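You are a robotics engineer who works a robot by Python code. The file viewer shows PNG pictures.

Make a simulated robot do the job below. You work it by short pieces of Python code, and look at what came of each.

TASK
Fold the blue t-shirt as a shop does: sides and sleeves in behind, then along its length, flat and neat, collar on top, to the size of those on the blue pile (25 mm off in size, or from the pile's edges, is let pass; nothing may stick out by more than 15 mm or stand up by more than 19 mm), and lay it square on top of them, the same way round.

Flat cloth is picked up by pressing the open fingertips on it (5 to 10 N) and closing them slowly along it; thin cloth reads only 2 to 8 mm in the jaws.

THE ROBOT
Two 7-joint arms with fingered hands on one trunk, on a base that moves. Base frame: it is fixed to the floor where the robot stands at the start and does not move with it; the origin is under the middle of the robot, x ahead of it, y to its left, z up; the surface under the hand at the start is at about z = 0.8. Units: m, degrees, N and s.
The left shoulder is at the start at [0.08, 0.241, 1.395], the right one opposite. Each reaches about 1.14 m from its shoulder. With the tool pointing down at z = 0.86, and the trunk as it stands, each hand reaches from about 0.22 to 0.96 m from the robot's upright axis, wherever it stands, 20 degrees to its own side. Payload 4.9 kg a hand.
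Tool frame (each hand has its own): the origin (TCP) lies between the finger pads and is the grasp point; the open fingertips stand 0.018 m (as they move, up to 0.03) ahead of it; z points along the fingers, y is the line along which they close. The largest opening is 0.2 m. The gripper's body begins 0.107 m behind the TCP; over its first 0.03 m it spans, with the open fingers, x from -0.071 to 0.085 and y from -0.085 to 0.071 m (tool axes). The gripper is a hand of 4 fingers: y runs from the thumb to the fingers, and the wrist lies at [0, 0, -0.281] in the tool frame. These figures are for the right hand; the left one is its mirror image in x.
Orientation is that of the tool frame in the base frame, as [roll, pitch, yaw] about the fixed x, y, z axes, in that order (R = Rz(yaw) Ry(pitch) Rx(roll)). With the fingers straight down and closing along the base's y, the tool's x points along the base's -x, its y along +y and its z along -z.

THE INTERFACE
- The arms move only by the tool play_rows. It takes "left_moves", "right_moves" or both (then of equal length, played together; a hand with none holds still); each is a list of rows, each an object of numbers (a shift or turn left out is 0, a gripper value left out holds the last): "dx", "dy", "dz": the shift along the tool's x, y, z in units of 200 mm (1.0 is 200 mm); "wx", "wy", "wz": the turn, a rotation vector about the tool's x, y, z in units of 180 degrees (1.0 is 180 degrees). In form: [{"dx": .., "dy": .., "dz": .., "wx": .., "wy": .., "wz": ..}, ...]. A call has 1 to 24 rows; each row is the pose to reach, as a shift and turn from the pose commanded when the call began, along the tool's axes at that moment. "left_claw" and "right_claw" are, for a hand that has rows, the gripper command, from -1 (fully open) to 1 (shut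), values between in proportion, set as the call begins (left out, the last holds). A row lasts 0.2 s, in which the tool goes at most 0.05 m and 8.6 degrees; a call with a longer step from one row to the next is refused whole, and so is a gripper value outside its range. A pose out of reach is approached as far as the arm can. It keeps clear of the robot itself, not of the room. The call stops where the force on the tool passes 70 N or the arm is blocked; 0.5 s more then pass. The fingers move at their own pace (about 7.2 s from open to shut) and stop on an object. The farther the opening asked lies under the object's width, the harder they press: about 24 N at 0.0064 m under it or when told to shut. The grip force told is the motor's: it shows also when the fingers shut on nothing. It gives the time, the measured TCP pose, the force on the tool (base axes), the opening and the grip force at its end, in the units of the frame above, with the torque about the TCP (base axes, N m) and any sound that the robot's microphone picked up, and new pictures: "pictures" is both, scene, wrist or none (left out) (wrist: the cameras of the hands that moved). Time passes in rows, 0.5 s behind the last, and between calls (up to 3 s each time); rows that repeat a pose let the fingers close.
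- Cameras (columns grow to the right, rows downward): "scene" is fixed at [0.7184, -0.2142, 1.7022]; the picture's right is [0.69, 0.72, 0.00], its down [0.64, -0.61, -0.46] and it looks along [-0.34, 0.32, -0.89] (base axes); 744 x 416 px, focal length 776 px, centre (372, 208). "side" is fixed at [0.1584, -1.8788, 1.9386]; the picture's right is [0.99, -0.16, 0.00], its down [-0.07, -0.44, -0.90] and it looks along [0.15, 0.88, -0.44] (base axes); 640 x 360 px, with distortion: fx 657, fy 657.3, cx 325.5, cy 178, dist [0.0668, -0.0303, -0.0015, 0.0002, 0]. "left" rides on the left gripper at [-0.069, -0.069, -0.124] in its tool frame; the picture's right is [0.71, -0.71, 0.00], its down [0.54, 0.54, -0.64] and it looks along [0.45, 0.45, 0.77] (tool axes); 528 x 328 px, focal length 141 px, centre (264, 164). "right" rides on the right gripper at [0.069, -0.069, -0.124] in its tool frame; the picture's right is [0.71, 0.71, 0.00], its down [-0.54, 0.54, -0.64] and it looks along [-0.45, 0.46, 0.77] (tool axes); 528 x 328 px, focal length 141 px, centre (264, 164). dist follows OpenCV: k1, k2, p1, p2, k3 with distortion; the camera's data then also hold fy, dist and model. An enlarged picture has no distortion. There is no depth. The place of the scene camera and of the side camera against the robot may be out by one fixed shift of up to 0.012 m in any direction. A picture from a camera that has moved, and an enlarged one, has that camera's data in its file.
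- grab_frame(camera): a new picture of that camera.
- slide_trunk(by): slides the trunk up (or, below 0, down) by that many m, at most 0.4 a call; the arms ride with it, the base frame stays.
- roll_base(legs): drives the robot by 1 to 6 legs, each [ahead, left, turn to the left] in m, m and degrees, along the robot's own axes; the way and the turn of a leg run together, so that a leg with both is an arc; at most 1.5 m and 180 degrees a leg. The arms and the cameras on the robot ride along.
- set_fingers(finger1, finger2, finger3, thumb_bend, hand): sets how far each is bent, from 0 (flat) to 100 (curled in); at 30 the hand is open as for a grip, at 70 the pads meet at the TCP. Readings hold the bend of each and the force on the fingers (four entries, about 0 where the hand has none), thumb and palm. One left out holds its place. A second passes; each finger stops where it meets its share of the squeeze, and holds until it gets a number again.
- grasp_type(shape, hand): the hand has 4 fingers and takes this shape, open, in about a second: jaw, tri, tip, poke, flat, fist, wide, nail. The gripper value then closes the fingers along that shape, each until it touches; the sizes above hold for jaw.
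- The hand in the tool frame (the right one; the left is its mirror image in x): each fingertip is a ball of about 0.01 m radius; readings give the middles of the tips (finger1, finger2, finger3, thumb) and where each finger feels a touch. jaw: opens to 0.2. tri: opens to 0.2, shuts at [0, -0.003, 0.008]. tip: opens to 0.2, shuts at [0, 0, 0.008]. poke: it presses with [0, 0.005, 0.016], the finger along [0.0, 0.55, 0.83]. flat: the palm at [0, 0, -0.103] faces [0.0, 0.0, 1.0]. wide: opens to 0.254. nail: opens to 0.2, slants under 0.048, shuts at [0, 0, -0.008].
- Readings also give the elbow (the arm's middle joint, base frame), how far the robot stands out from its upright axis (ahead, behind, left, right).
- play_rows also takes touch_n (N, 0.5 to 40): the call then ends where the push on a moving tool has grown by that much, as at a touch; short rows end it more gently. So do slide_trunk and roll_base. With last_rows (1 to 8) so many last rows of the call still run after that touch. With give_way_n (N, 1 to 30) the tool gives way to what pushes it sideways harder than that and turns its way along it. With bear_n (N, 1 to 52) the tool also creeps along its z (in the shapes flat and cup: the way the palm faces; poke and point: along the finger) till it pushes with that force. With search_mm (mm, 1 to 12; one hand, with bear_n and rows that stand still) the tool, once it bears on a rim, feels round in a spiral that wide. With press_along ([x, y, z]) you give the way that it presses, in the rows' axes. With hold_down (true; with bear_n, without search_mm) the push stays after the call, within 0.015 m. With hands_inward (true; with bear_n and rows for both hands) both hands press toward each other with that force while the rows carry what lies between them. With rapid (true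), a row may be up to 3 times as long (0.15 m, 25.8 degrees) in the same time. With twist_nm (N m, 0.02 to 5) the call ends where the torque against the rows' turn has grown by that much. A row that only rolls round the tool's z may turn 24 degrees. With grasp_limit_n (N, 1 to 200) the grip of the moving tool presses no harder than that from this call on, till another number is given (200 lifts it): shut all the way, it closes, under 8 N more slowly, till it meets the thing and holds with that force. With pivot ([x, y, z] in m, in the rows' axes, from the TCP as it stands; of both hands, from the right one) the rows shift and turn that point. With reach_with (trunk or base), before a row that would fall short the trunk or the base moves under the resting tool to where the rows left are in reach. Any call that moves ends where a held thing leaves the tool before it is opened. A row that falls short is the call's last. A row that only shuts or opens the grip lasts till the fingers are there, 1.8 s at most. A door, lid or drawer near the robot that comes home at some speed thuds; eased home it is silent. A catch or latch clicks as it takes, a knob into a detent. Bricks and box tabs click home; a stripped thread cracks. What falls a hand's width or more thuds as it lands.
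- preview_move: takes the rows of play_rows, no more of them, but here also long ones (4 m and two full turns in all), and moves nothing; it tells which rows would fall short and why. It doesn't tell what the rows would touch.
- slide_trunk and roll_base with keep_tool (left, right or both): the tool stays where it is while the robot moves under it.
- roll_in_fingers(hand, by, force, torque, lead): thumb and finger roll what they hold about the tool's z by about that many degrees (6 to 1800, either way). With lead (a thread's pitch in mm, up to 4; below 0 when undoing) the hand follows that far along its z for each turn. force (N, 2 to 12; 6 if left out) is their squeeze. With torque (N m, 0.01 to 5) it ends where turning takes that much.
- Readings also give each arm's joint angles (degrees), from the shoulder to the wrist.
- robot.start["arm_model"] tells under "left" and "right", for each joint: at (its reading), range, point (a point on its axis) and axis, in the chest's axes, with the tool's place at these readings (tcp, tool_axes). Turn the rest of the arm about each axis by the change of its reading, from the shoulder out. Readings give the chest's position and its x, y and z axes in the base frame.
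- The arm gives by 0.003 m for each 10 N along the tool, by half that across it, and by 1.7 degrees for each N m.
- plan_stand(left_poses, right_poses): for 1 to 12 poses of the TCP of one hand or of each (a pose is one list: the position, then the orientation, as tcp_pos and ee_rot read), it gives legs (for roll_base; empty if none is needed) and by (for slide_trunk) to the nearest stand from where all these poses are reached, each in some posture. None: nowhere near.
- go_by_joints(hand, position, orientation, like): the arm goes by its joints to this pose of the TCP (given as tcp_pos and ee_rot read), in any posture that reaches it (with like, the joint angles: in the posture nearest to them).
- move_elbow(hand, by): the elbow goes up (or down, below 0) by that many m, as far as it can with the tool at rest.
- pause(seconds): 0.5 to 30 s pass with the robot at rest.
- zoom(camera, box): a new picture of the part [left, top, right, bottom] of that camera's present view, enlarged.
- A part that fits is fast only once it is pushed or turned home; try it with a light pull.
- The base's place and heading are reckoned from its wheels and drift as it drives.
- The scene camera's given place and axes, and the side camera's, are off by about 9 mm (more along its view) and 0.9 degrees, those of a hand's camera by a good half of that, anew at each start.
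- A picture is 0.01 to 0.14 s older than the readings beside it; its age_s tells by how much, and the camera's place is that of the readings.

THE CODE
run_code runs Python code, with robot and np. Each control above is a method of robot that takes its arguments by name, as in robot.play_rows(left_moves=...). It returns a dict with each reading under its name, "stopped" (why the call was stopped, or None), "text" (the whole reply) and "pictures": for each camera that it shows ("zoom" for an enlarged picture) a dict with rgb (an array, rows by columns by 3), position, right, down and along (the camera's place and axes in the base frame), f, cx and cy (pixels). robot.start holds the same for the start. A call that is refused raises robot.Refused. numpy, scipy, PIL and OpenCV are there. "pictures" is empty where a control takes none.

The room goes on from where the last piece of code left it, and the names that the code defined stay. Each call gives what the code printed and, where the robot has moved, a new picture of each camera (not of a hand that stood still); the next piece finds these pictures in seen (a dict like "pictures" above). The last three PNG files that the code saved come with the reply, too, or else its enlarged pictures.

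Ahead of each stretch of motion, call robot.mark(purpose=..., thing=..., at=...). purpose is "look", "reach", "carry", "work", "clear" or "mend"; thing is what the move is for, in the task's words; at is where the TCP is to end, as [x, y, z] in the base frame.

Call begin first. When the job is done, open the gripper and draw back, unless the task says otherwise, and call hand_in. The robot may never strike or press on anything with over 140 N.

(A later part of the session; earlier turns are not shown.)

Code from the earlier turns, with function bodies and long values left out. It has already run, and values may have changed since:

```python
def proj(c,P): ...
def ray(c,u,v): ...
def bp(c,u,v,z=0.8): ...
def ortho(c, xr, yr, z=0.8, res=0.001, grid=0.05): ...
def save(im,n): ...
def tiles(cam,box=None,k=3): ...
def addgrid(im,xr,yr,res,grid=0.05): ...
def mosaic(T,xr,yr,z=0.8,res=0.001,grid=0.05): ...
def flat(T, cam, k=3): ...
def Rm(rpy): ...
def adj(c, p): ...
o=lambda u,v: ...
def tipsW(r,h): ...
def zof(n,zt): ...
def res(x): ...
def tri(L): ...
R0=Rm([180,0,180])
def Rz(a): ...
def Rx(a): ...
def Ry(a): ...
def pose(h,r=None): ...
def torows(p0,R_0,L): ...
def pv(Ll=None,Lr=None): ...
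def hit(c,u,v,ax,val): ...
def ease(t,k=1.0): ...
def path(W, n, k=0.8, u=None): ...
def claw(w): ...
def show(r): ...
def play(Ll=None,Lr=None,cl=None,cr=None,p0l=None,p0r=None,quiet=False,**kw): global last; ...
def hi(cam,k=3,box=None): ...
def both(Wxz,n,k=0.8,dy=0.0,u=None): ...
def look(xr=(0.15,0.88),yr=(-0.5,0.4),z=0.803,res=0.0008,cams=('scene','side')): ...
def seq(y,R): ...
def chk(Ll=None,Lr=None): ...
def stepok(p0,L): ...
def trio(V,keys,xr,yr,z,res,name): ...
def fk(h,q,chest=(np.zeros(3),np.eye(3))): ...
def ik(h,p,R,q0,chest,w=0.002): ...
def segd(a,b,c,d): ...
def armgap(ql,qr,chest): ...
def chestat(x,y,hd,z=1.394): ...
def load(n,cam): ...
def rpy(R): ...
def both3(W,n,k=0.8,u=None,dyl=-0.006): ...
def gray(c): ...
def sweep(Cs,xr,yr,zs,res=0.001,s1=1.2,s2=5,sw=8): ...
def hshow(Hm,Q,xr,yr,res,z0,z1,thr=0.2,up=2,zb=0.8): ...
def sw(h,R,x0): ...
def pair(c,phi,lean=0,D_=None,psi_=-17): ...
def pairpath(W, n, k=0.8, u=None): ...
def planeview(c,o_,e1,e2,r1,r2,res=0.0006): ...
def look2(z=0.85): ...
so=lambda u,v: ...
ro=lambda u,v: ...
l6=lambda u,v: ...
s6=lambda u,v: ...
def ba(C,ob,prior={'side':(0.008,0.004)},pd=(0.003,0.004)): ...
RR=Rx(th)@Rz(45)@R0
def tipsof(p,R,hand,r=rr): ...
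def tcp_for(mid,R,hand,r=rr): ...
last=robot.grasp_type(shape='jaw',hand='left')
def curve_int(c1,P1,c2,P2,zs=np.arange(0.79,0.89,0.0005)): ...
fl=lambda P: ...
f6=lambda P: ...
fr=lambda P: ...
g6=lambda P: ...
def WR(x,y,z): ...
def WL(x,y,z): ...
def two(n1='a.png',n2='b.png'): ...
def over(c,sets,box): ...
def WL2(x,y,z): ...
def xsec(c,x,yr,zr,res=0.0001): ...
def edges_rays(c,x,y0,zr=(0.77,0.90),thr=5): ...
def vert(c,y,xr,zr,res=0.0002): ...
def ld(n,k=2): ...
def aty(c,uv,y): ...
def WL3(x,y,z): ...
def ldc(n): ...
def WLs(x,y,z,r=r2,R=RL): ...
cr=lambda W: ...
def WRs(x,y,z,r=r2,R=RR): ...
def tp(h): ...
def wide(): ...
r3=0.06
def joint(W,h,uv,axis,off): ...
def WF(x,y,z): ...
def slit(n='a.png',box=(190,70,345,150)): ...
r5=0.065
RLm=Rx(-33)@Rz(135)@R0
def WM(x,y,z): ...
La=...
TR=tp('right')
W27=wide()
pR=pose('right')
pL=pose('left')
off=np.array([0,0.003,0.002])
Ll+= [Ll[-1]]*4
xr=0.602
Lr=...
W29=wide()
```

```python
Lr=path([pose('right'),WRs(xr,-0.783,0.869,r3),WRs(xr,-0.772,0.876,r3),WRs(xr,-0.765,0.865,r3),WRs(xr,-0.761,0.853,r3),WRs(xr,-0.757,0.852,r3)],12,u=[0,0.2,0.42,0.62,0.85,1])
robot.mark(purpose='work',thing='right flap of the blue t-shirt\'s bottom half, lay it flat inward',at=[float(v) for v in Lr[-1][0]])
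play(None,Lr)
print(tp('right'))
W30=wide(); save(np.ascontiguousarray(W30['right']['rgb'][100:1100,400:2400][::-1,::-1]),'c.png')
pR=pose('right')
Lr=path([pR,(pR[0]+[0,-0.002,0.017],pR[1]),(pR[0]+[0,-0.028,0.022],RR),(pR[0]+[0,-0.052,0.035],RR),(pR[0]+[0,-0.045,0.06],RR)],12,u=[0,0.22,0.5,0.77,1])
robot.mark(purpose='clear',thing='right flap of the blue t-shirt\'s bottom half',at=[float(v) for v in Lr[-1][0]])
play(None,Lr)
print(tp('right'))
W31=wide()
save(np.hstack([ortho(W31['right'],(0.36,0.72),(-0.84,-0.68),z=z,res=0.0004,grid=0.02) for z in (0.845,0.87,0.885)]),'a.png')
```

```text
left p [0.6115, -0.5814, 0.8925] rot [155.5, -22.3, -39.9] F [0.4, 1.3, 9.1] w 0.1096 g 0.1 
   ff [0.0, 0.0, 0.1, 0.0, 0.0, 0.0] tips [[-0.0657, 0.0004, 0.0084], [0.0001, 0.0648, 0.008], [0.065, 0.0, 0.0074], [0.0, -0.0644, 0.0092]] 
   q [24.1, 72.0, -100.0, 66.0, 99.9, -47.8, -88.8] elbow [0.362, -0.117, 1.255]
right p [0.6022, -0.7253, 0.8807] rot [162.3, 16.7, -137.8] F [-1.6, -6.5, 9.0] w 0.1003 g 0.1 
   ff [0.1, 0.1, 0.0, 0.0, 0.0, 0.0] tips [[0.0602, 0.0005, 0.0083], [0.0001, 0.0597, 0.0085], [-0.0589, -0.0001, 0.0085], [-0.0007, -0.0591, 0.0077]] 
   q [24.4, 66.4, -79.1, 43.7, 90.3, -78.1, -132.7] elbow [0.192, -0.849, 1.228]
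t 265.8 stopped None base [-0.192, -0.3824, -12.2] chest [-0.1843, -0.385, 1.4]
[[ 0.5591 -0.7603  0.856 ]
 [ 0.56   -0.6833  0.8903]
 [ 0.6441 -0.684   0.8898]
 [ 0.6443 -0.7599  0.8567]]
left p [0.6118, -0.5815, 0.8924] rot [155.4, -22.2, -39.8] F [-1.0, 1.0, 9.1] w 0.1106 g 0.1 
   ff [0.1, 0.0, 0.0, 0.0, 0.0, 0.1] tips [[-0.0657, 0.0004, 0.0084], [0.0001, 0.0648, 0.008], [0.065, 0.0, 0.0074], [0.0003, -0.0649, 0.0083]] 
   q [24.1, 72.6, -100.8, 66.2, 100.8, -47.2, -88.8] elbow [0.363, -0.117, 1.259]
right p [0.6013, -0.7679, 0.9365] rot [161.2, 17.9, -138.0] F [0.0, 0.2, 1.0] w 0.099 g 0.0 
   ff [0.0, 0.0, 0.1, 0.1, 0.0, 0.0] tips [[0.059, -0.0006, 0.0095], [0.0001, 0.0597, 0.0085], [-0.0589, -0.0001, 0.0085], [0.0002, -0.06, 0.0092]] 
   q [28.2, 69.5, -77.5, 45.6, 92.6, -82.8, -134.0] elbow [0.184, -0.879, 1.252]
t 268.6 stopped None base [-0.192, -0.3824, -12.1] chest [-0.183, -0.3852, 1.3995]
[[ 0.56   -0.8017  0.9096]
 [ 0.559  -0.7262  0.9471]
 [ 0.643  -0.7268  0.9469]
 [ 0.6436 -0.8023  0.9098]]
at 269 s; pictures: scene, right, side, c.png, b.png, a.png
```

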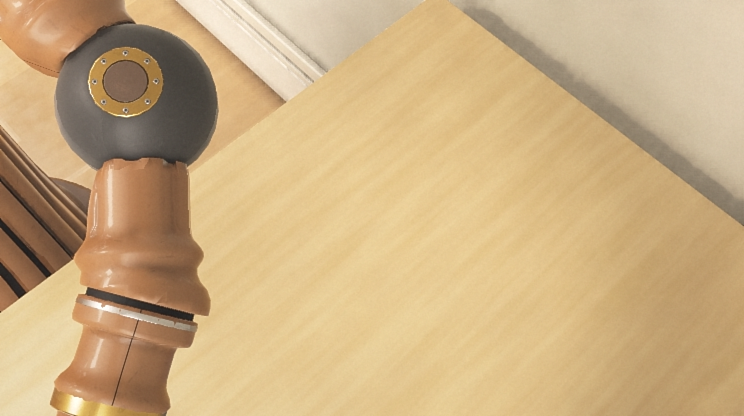

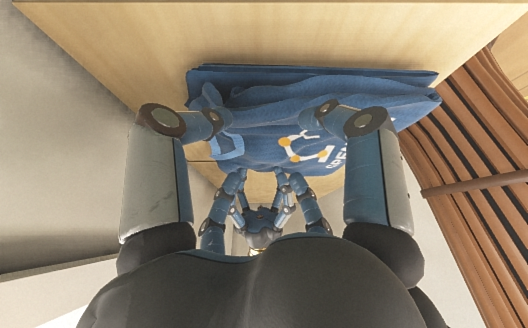

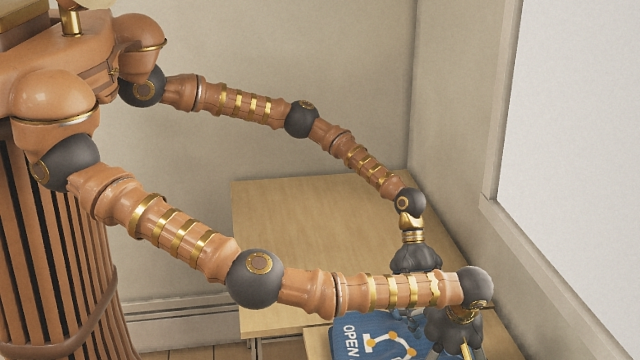

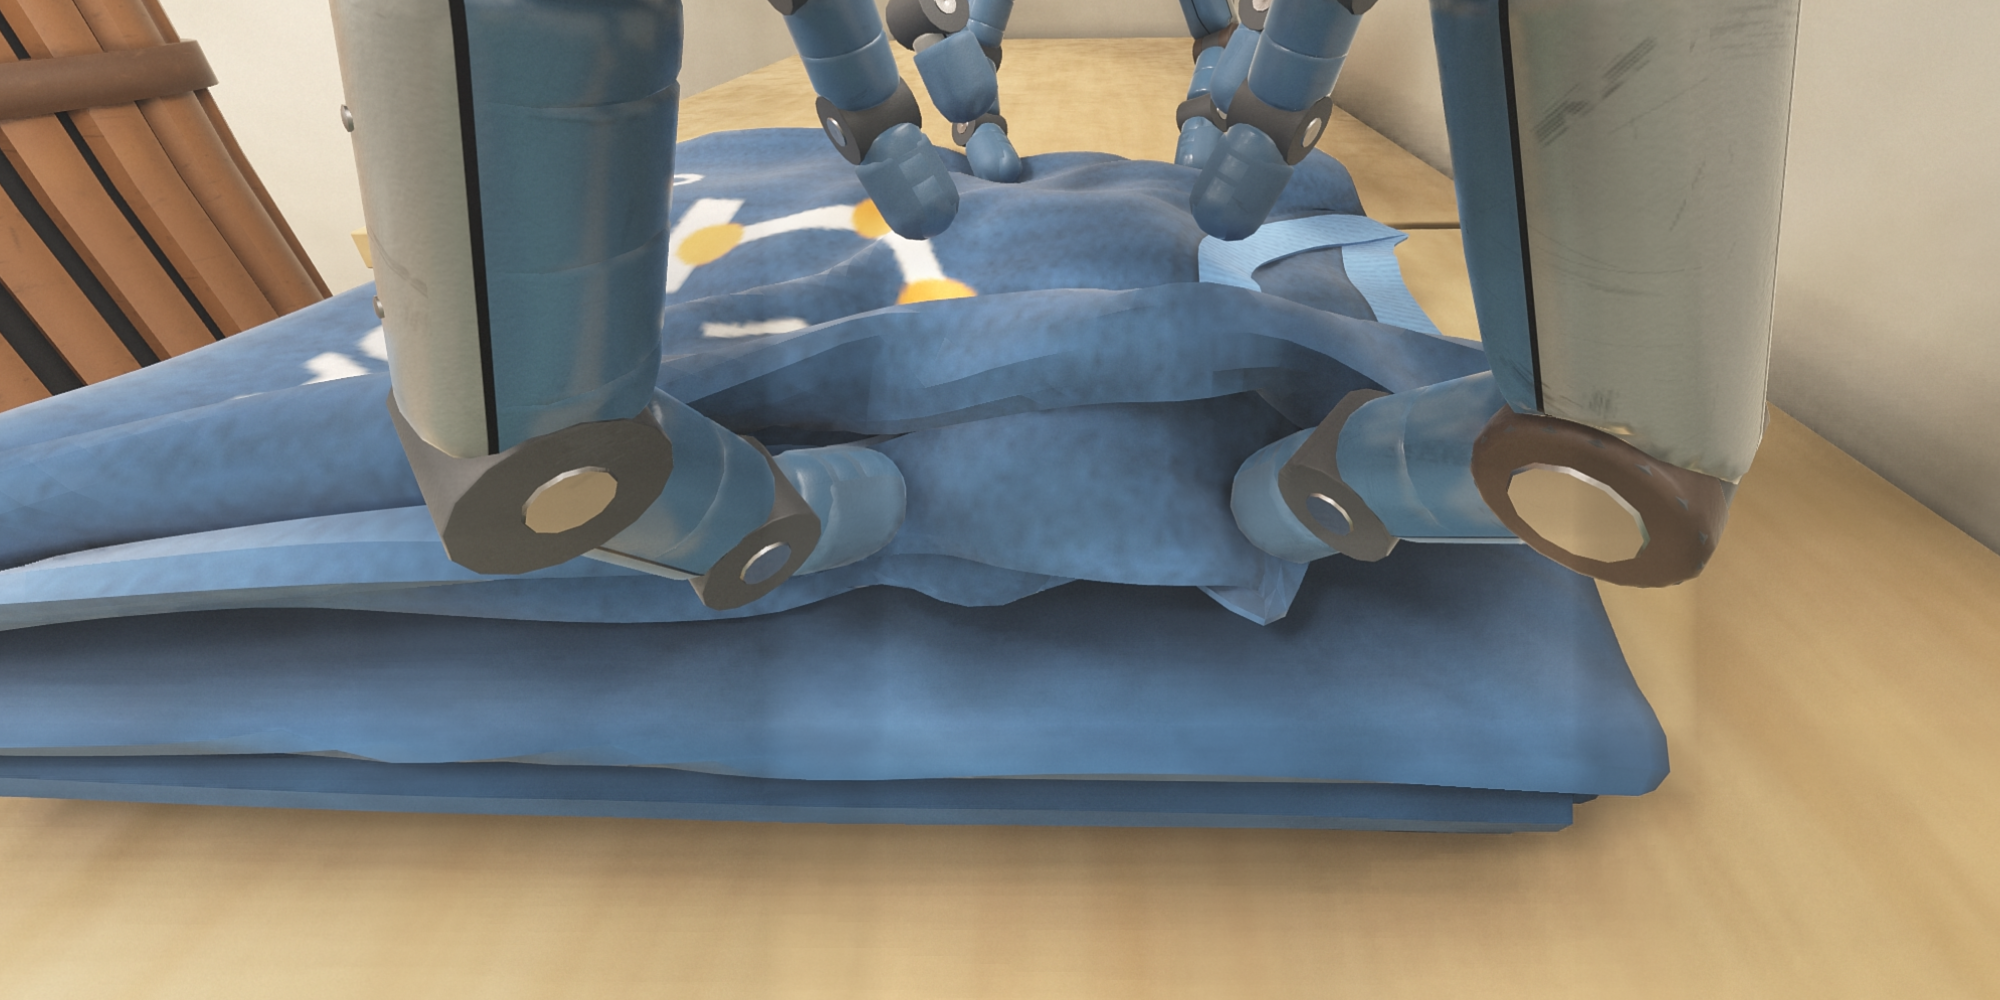

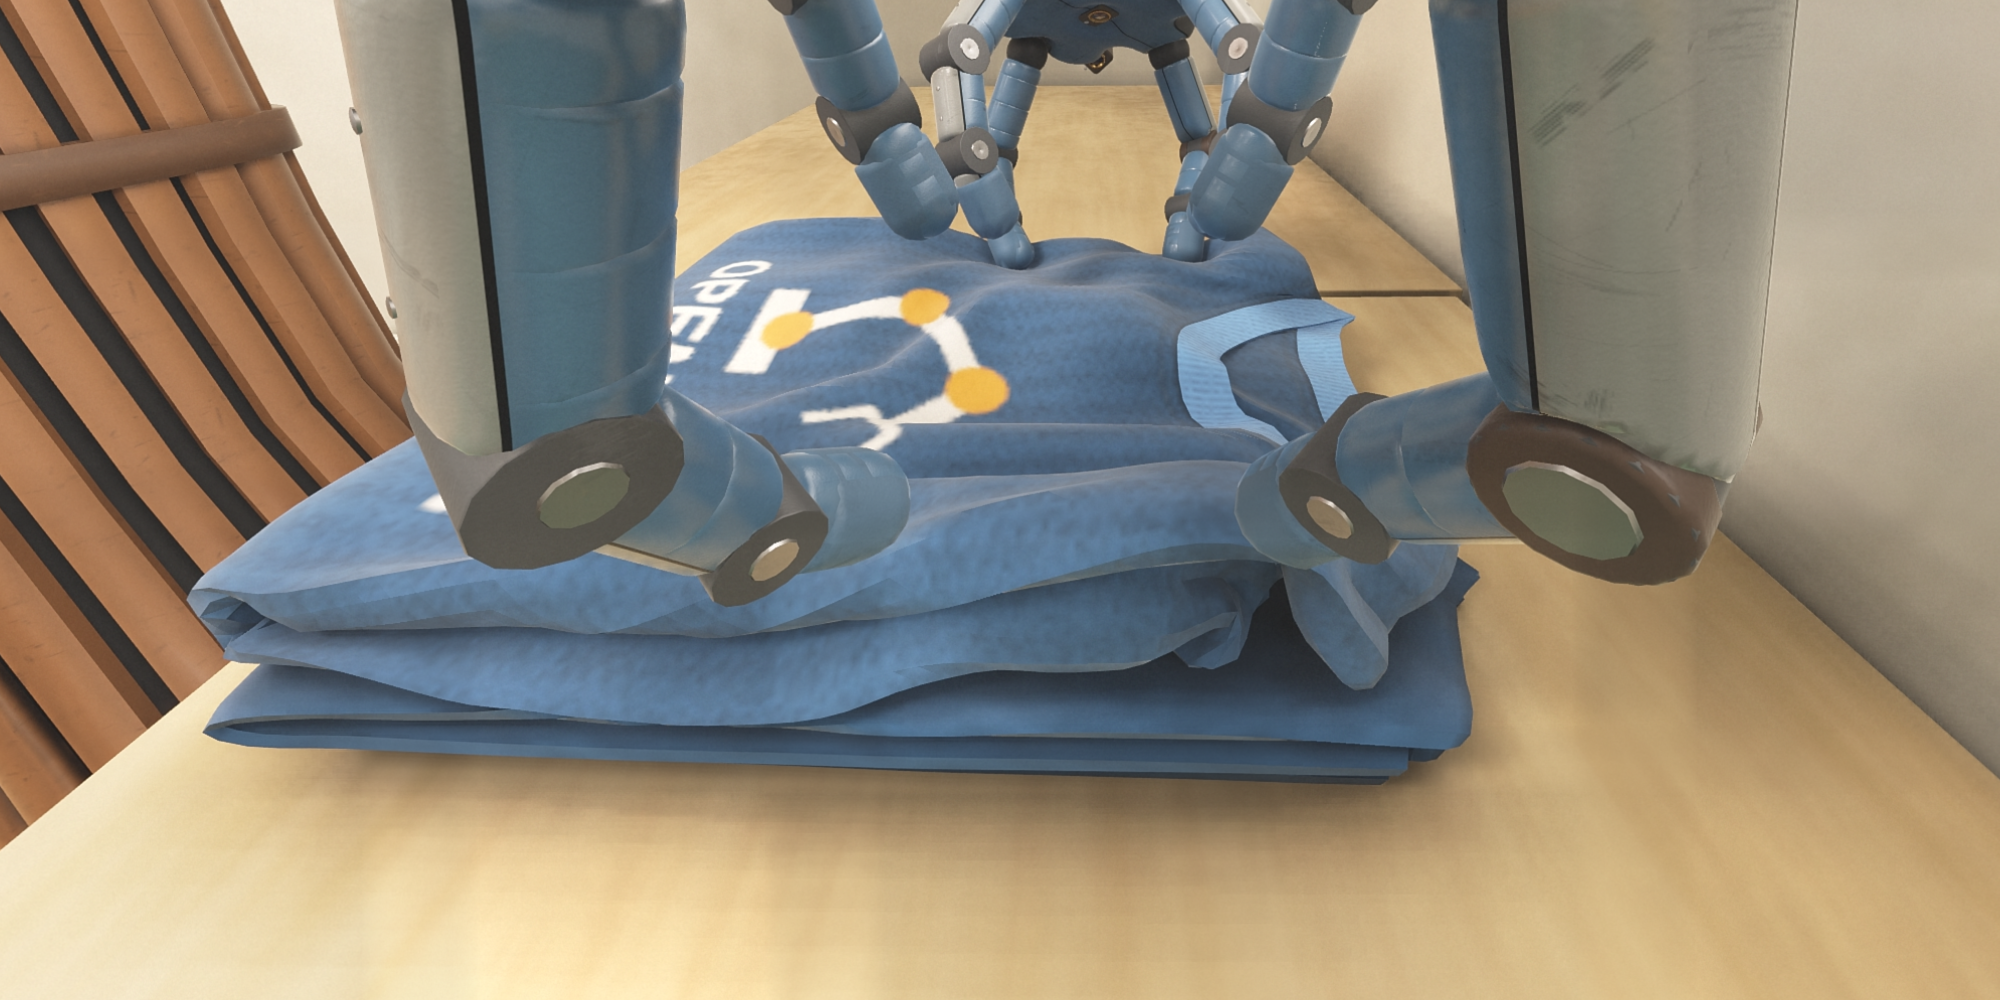

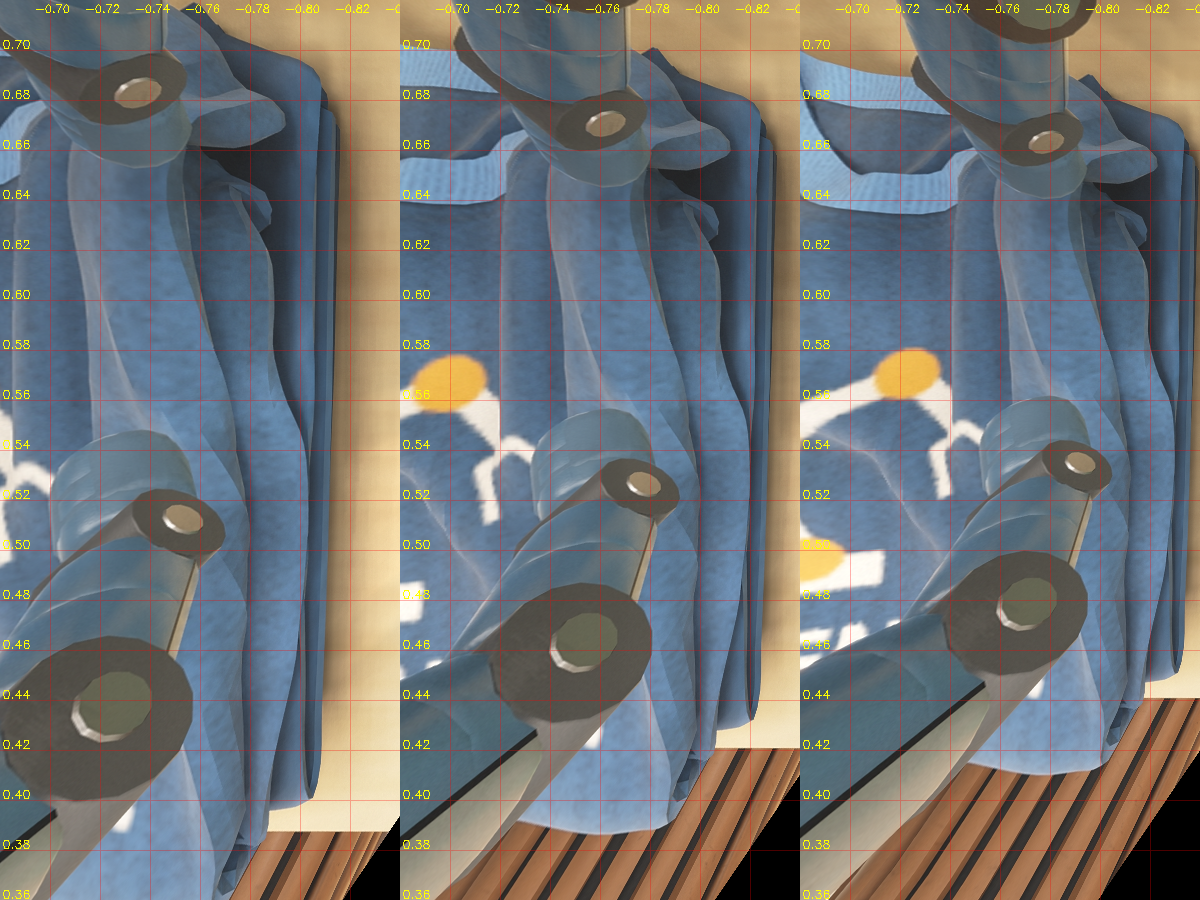

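```python
xr=0.596
Lr=path([pose('right'),WRs(xr,-0.772,0.908,r3),WRs(xr,-0.763,0.892,r3),WRs(xr,-0.768,0.875,r3),WRs(xr,-0.781,0.868,r3)],13,u=[0,0.28,0.5,0.74,1])
robot.mark(purpose='work',thing='right edge of the blue t-shirt\'s top half, stroke it out flat',at=[float(v) for v in Lr[-1][0]])
play(None,Lr)
print(tp('right'))
W32=wide()
save(np.hstack([ortho(W32['right'],(0.36,0.72),(-0.84,-0.72),z=z,res=0.0004,grid=0.02) for z in (0.835,0.845,0.86)]),'c.png')
```

```text
left p [0.6119, -0.5813, 0.8921] rot [155.4, -22.2, -39.8] F [-0.9, 0.8, 10.0] w 0.1102 g 0.0 
   ff [0.0, 0.0, 0.0, 0.0, 0.1, 0.2] tips [[-0.0657, 0.0004, 0.0084], [0.0001, 0.0648, 0.008], [0.065, 0.0, 0.0074], [0.0003, -0.0649, 0.0083]] 
   q [24.1, 72.5, -100.8, 66.1, 100.8, -47.2, -88.9] elbow [0.363, -0.117, 1.259]
right p [0.5966, -0.7451, 0.8931] rot [161.7, 18.0, -137.8] F [-0.4, 2.2, 1.4] w 0.0997 g 0.1 
   ff [0.0, 0.0, 0.0, 0.1, 0.0, 0.0] tips [[0.059, -0.0006, 0.0095], [0.0001, 0.0597, 0.0085], [-0.0589, -0.0001, 0.0085], [-0.0004, -0.059, 0.0076]] 
   q [27.3, 66.5, -78.7, 45.9, 91.0, -79.2, -133.7] elbow [0.182, -0.867, 1.23]
t 271.6 stopped None base [-0.192, -0.3824, -12.1] chest [-0.183, -0.385, 1.4]
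[[ 0.5555 -0.7791  0.8661]
 [ 0.5542 -0.7034  0.9032]
 [ 0.6382 -0.7039  0.9036]
 [ 0.6388 -0.7792  0.8687]]
at 272 s; pictures: scene, right, side, a.png, b.png, c.png
```

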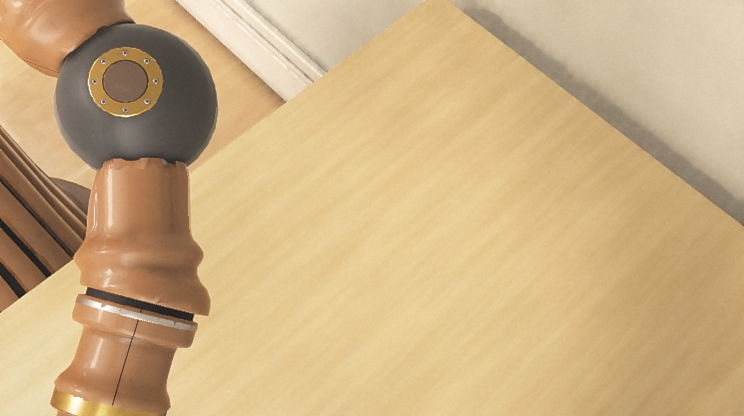

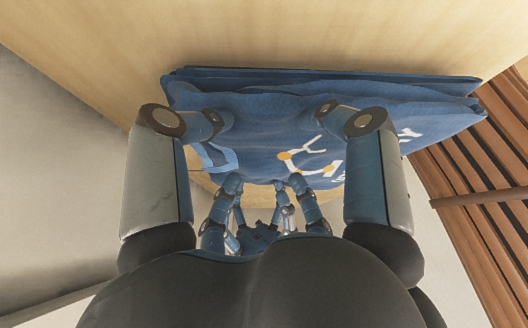

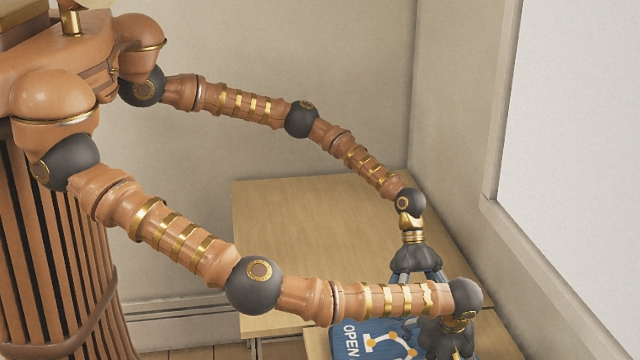

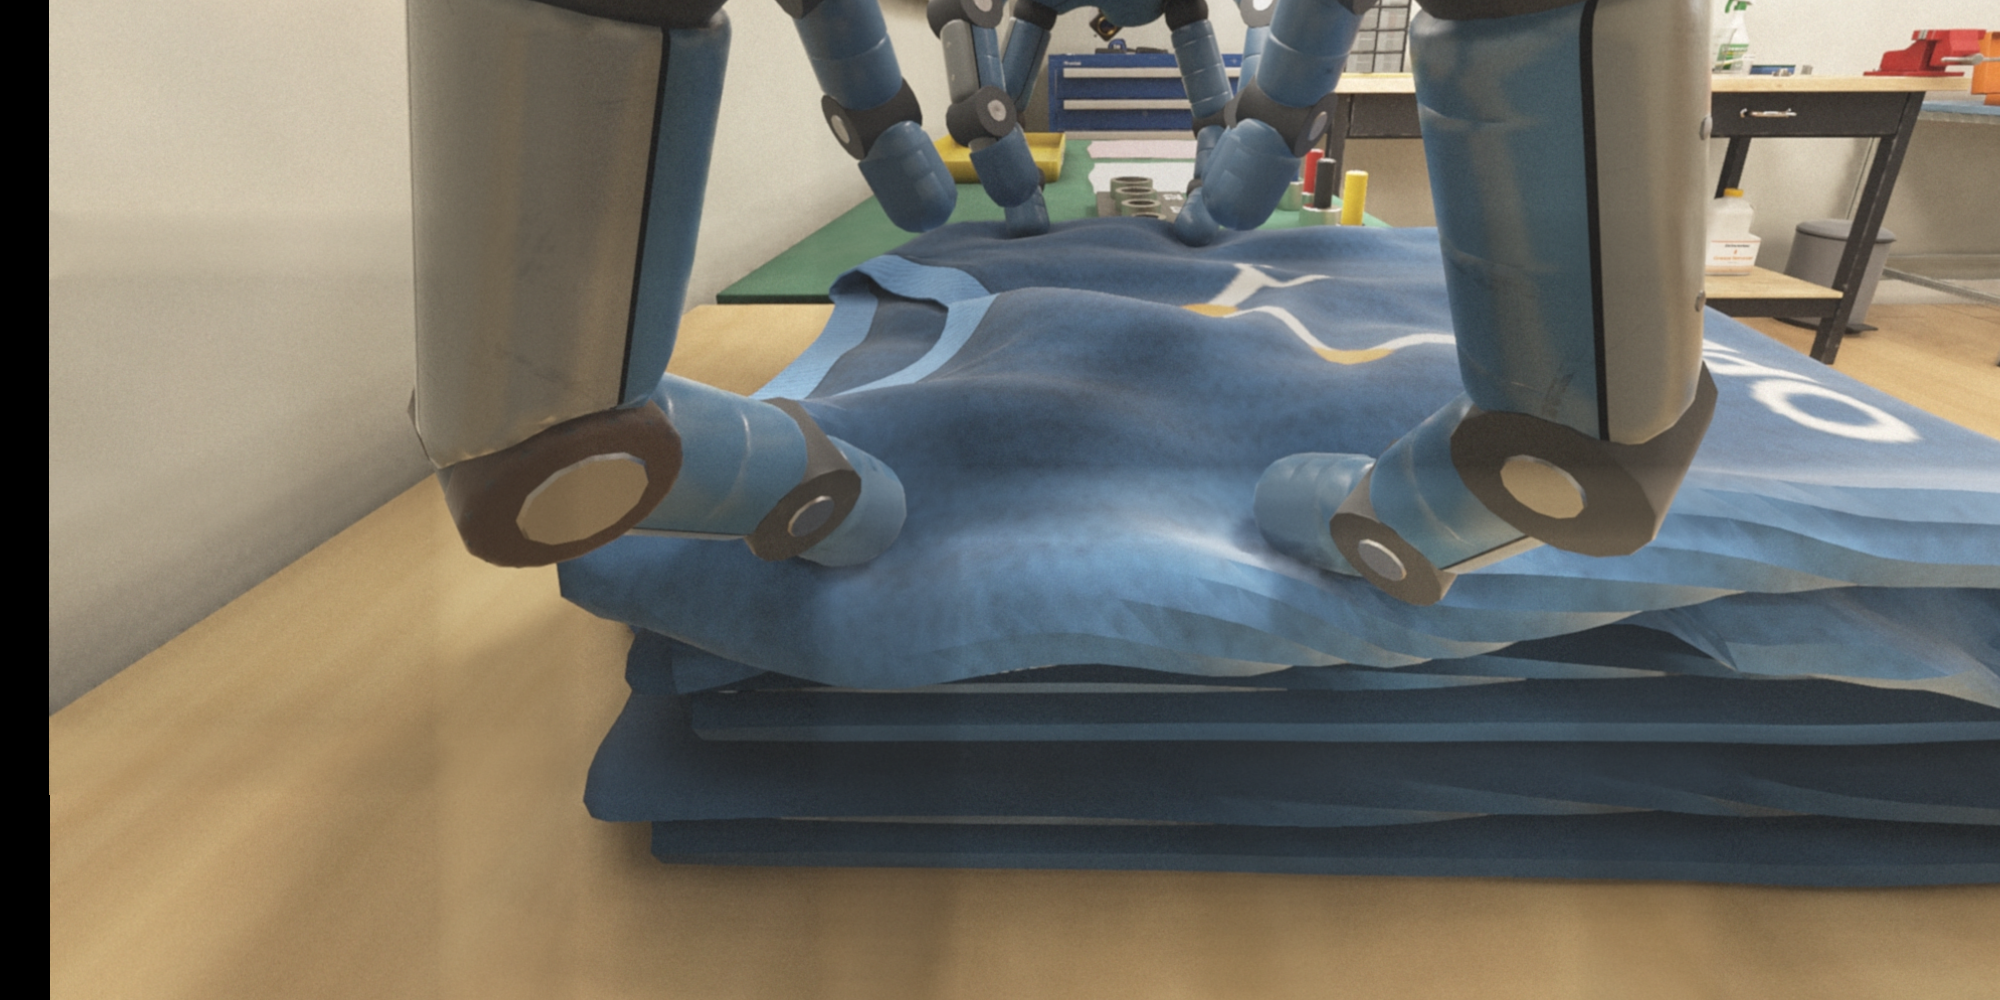

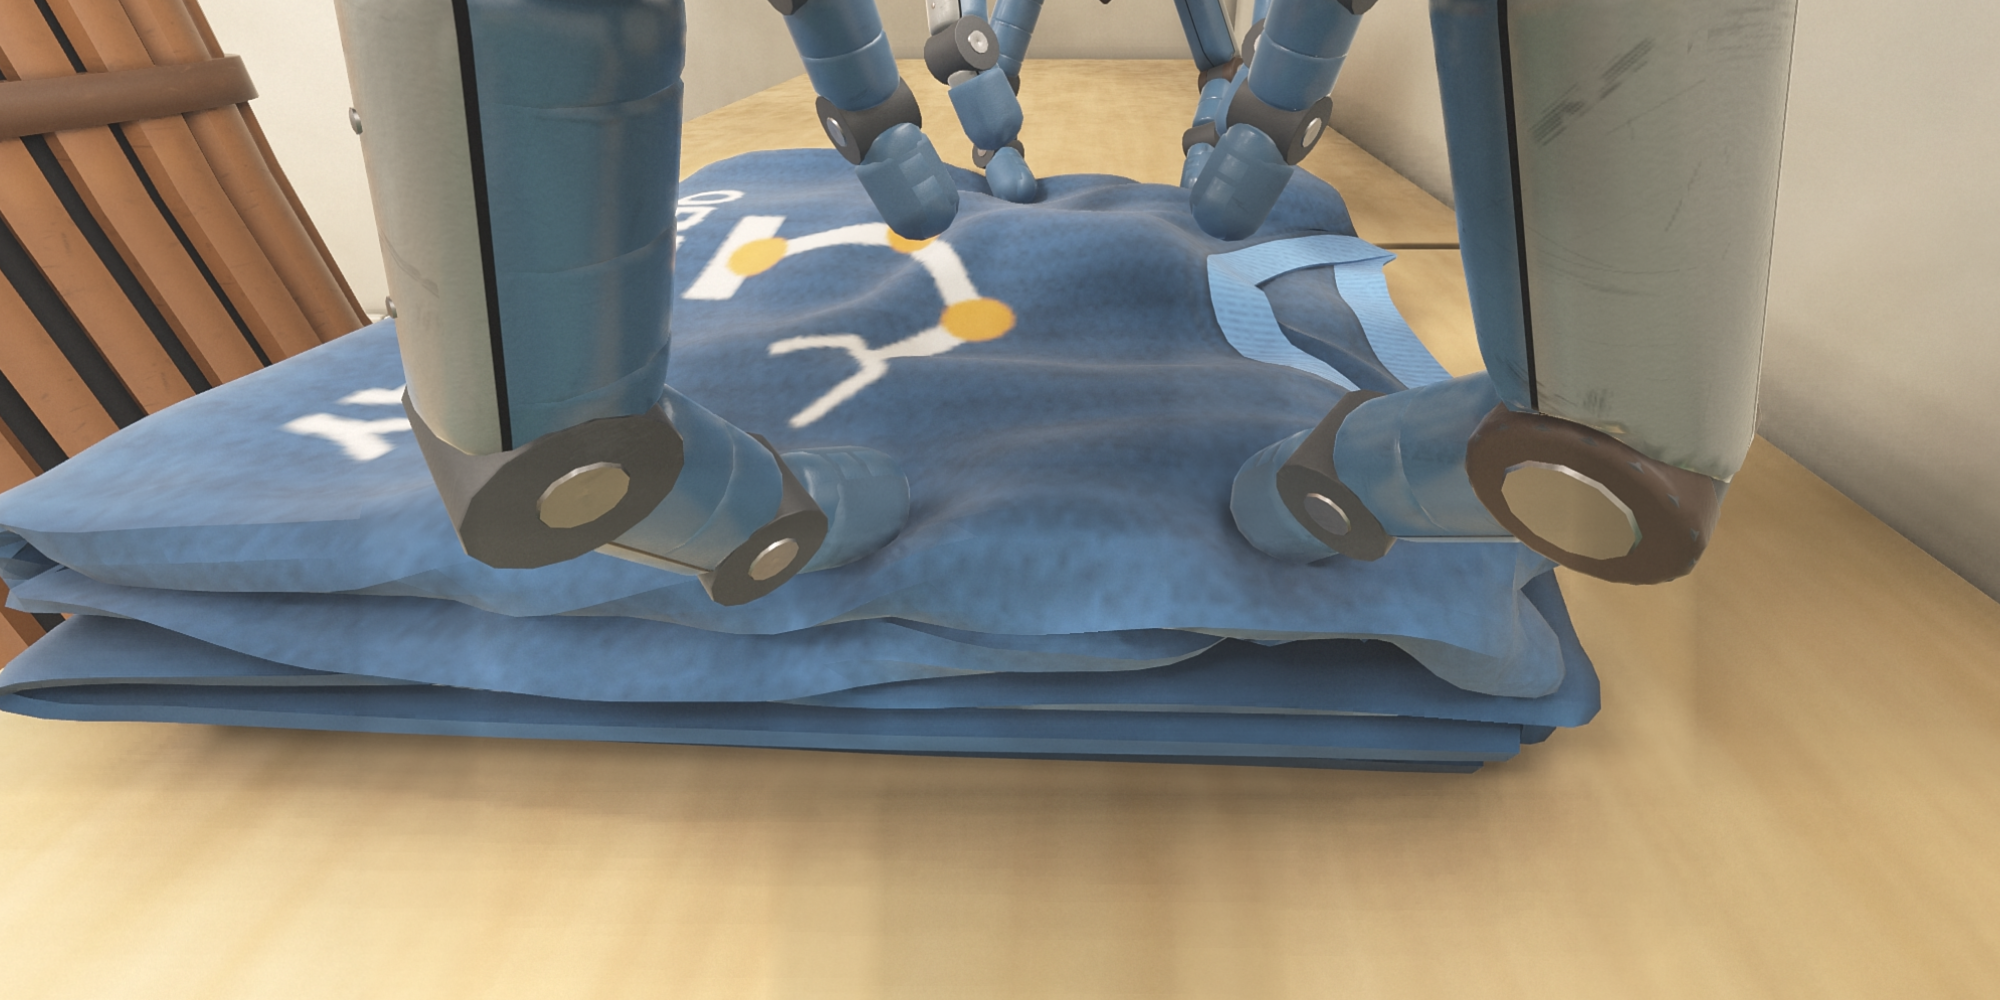

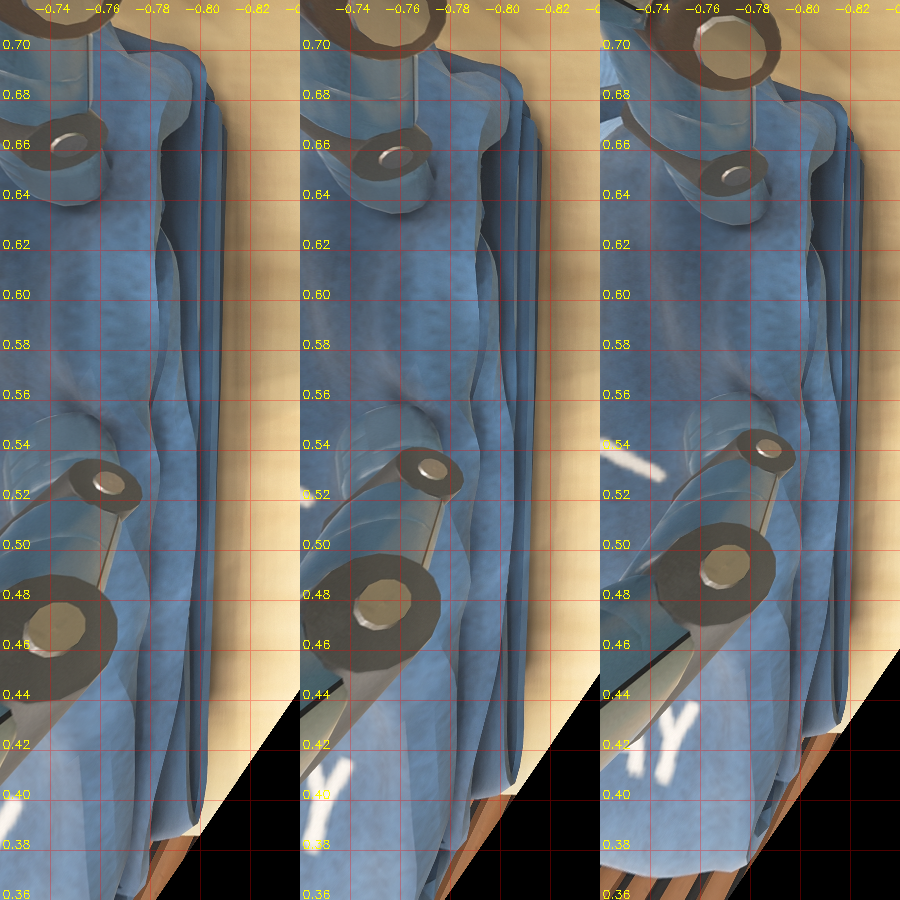

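```python
pR=pose('right')
Lr=path([pR,(pR[0]+[0,0.001,-0.0105],pR[1])],5)
robot.mark(purpose='work',thing='right edge of the blue t-shirt, press it flat',at=[float(v) for v in Lr[-1][0]])
play(None,Lr,quiet=True); print(tp('right'),last['right_wrist_force'])
pR=pose('right'); pL=pose('left')
Ru=Rx(10)@Rz(45)@R0; Lu_=Rx(-12)@Rz(135)@R0
Lr=path([pR,(pR[0]+[0,0,0.025],pR[1]),(np.array([0.565,-0.765,0.975]),Ru)],10,u=[0,0.3,1])
Ll=path([pL,(pL[0]+[0,0,0.025],pL[1]),(np.array([0.54,-0.555,0.975]),Lu_)],10,u=[0,0.3,1])
robot.mark(purpose='clear',thing='blue t-shirt, lift off to see what still stands up',at=[float(v) for v in Lr[-1][0]])
play(Ll,Lr)
X1=dict(left=hi('left',6,[90,0,450,210]),right=hi('right',6,[90,0,450,210]),side=hi('side',6,[320,290,500,360]))
for k,n in (('left','a.png'),('right','b.png')): save(np.ascontiguousarray(X1[k]['rgb'][100:1200,600:2600][::-1,::-1]),n)
```

```text
[[ 0.5564 -0.7803  0.8593]
 [ 0.5549 -0.7035  0.8945]
 [ 0.6389 -0.7042  0.8955]
 [ 0.6386 -0.7806  0.8601]] [0.3, -0.8, 6.8]
left p [0.5388, -0.5538, 0.9708] rot [171.2, -9.0, -44.3] F [-0.4, -1.8, 1.6] w 0.1096 g 0.0 
   ff [0.0, 0.0, 0.0, 0.0, 0.0, 0.1] tips [[-0.0657, 0.0004, 0.0084], [-0.0001, 0.0647, 0.0095], [0.065, -0.0001, 0.0095], [0.0003, -0.0649, 0.0083]] 
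   q [22.4, 89.1, -108.6, 84.7, 94.1, -59.1, -61.9] elbow [0.386, -0.124, 1.3801]
right p [0.5648, -0.7647, 0.9728] rot [172.2, 6.8, -135.5] F [1.3, 0.3, 0.0] w 0.1 g 0.0 
   ff [0.0, 0.1, 0.0, 0.0, 0.0, 0.0] tips [[0.06, 0.0001, 0.0094], [0.0001, 0.0597, 0.0085], [-0.0589, -0.0001, 0.0085], [-0.0001, -0.0594, 0.0083]] 
   q [34.7, 74.7, -86.6, 68.0, 84.2, -84.1, -114.8] elbow [0.162, -0.923, 1.284]
t 276.5 stopped None base [-0.192, -0.3824, -12.1] chest [-0.182, -0.3855, 1.4003]
at 277 s; pictures: scene, right, left, side, a.png, b.png
```

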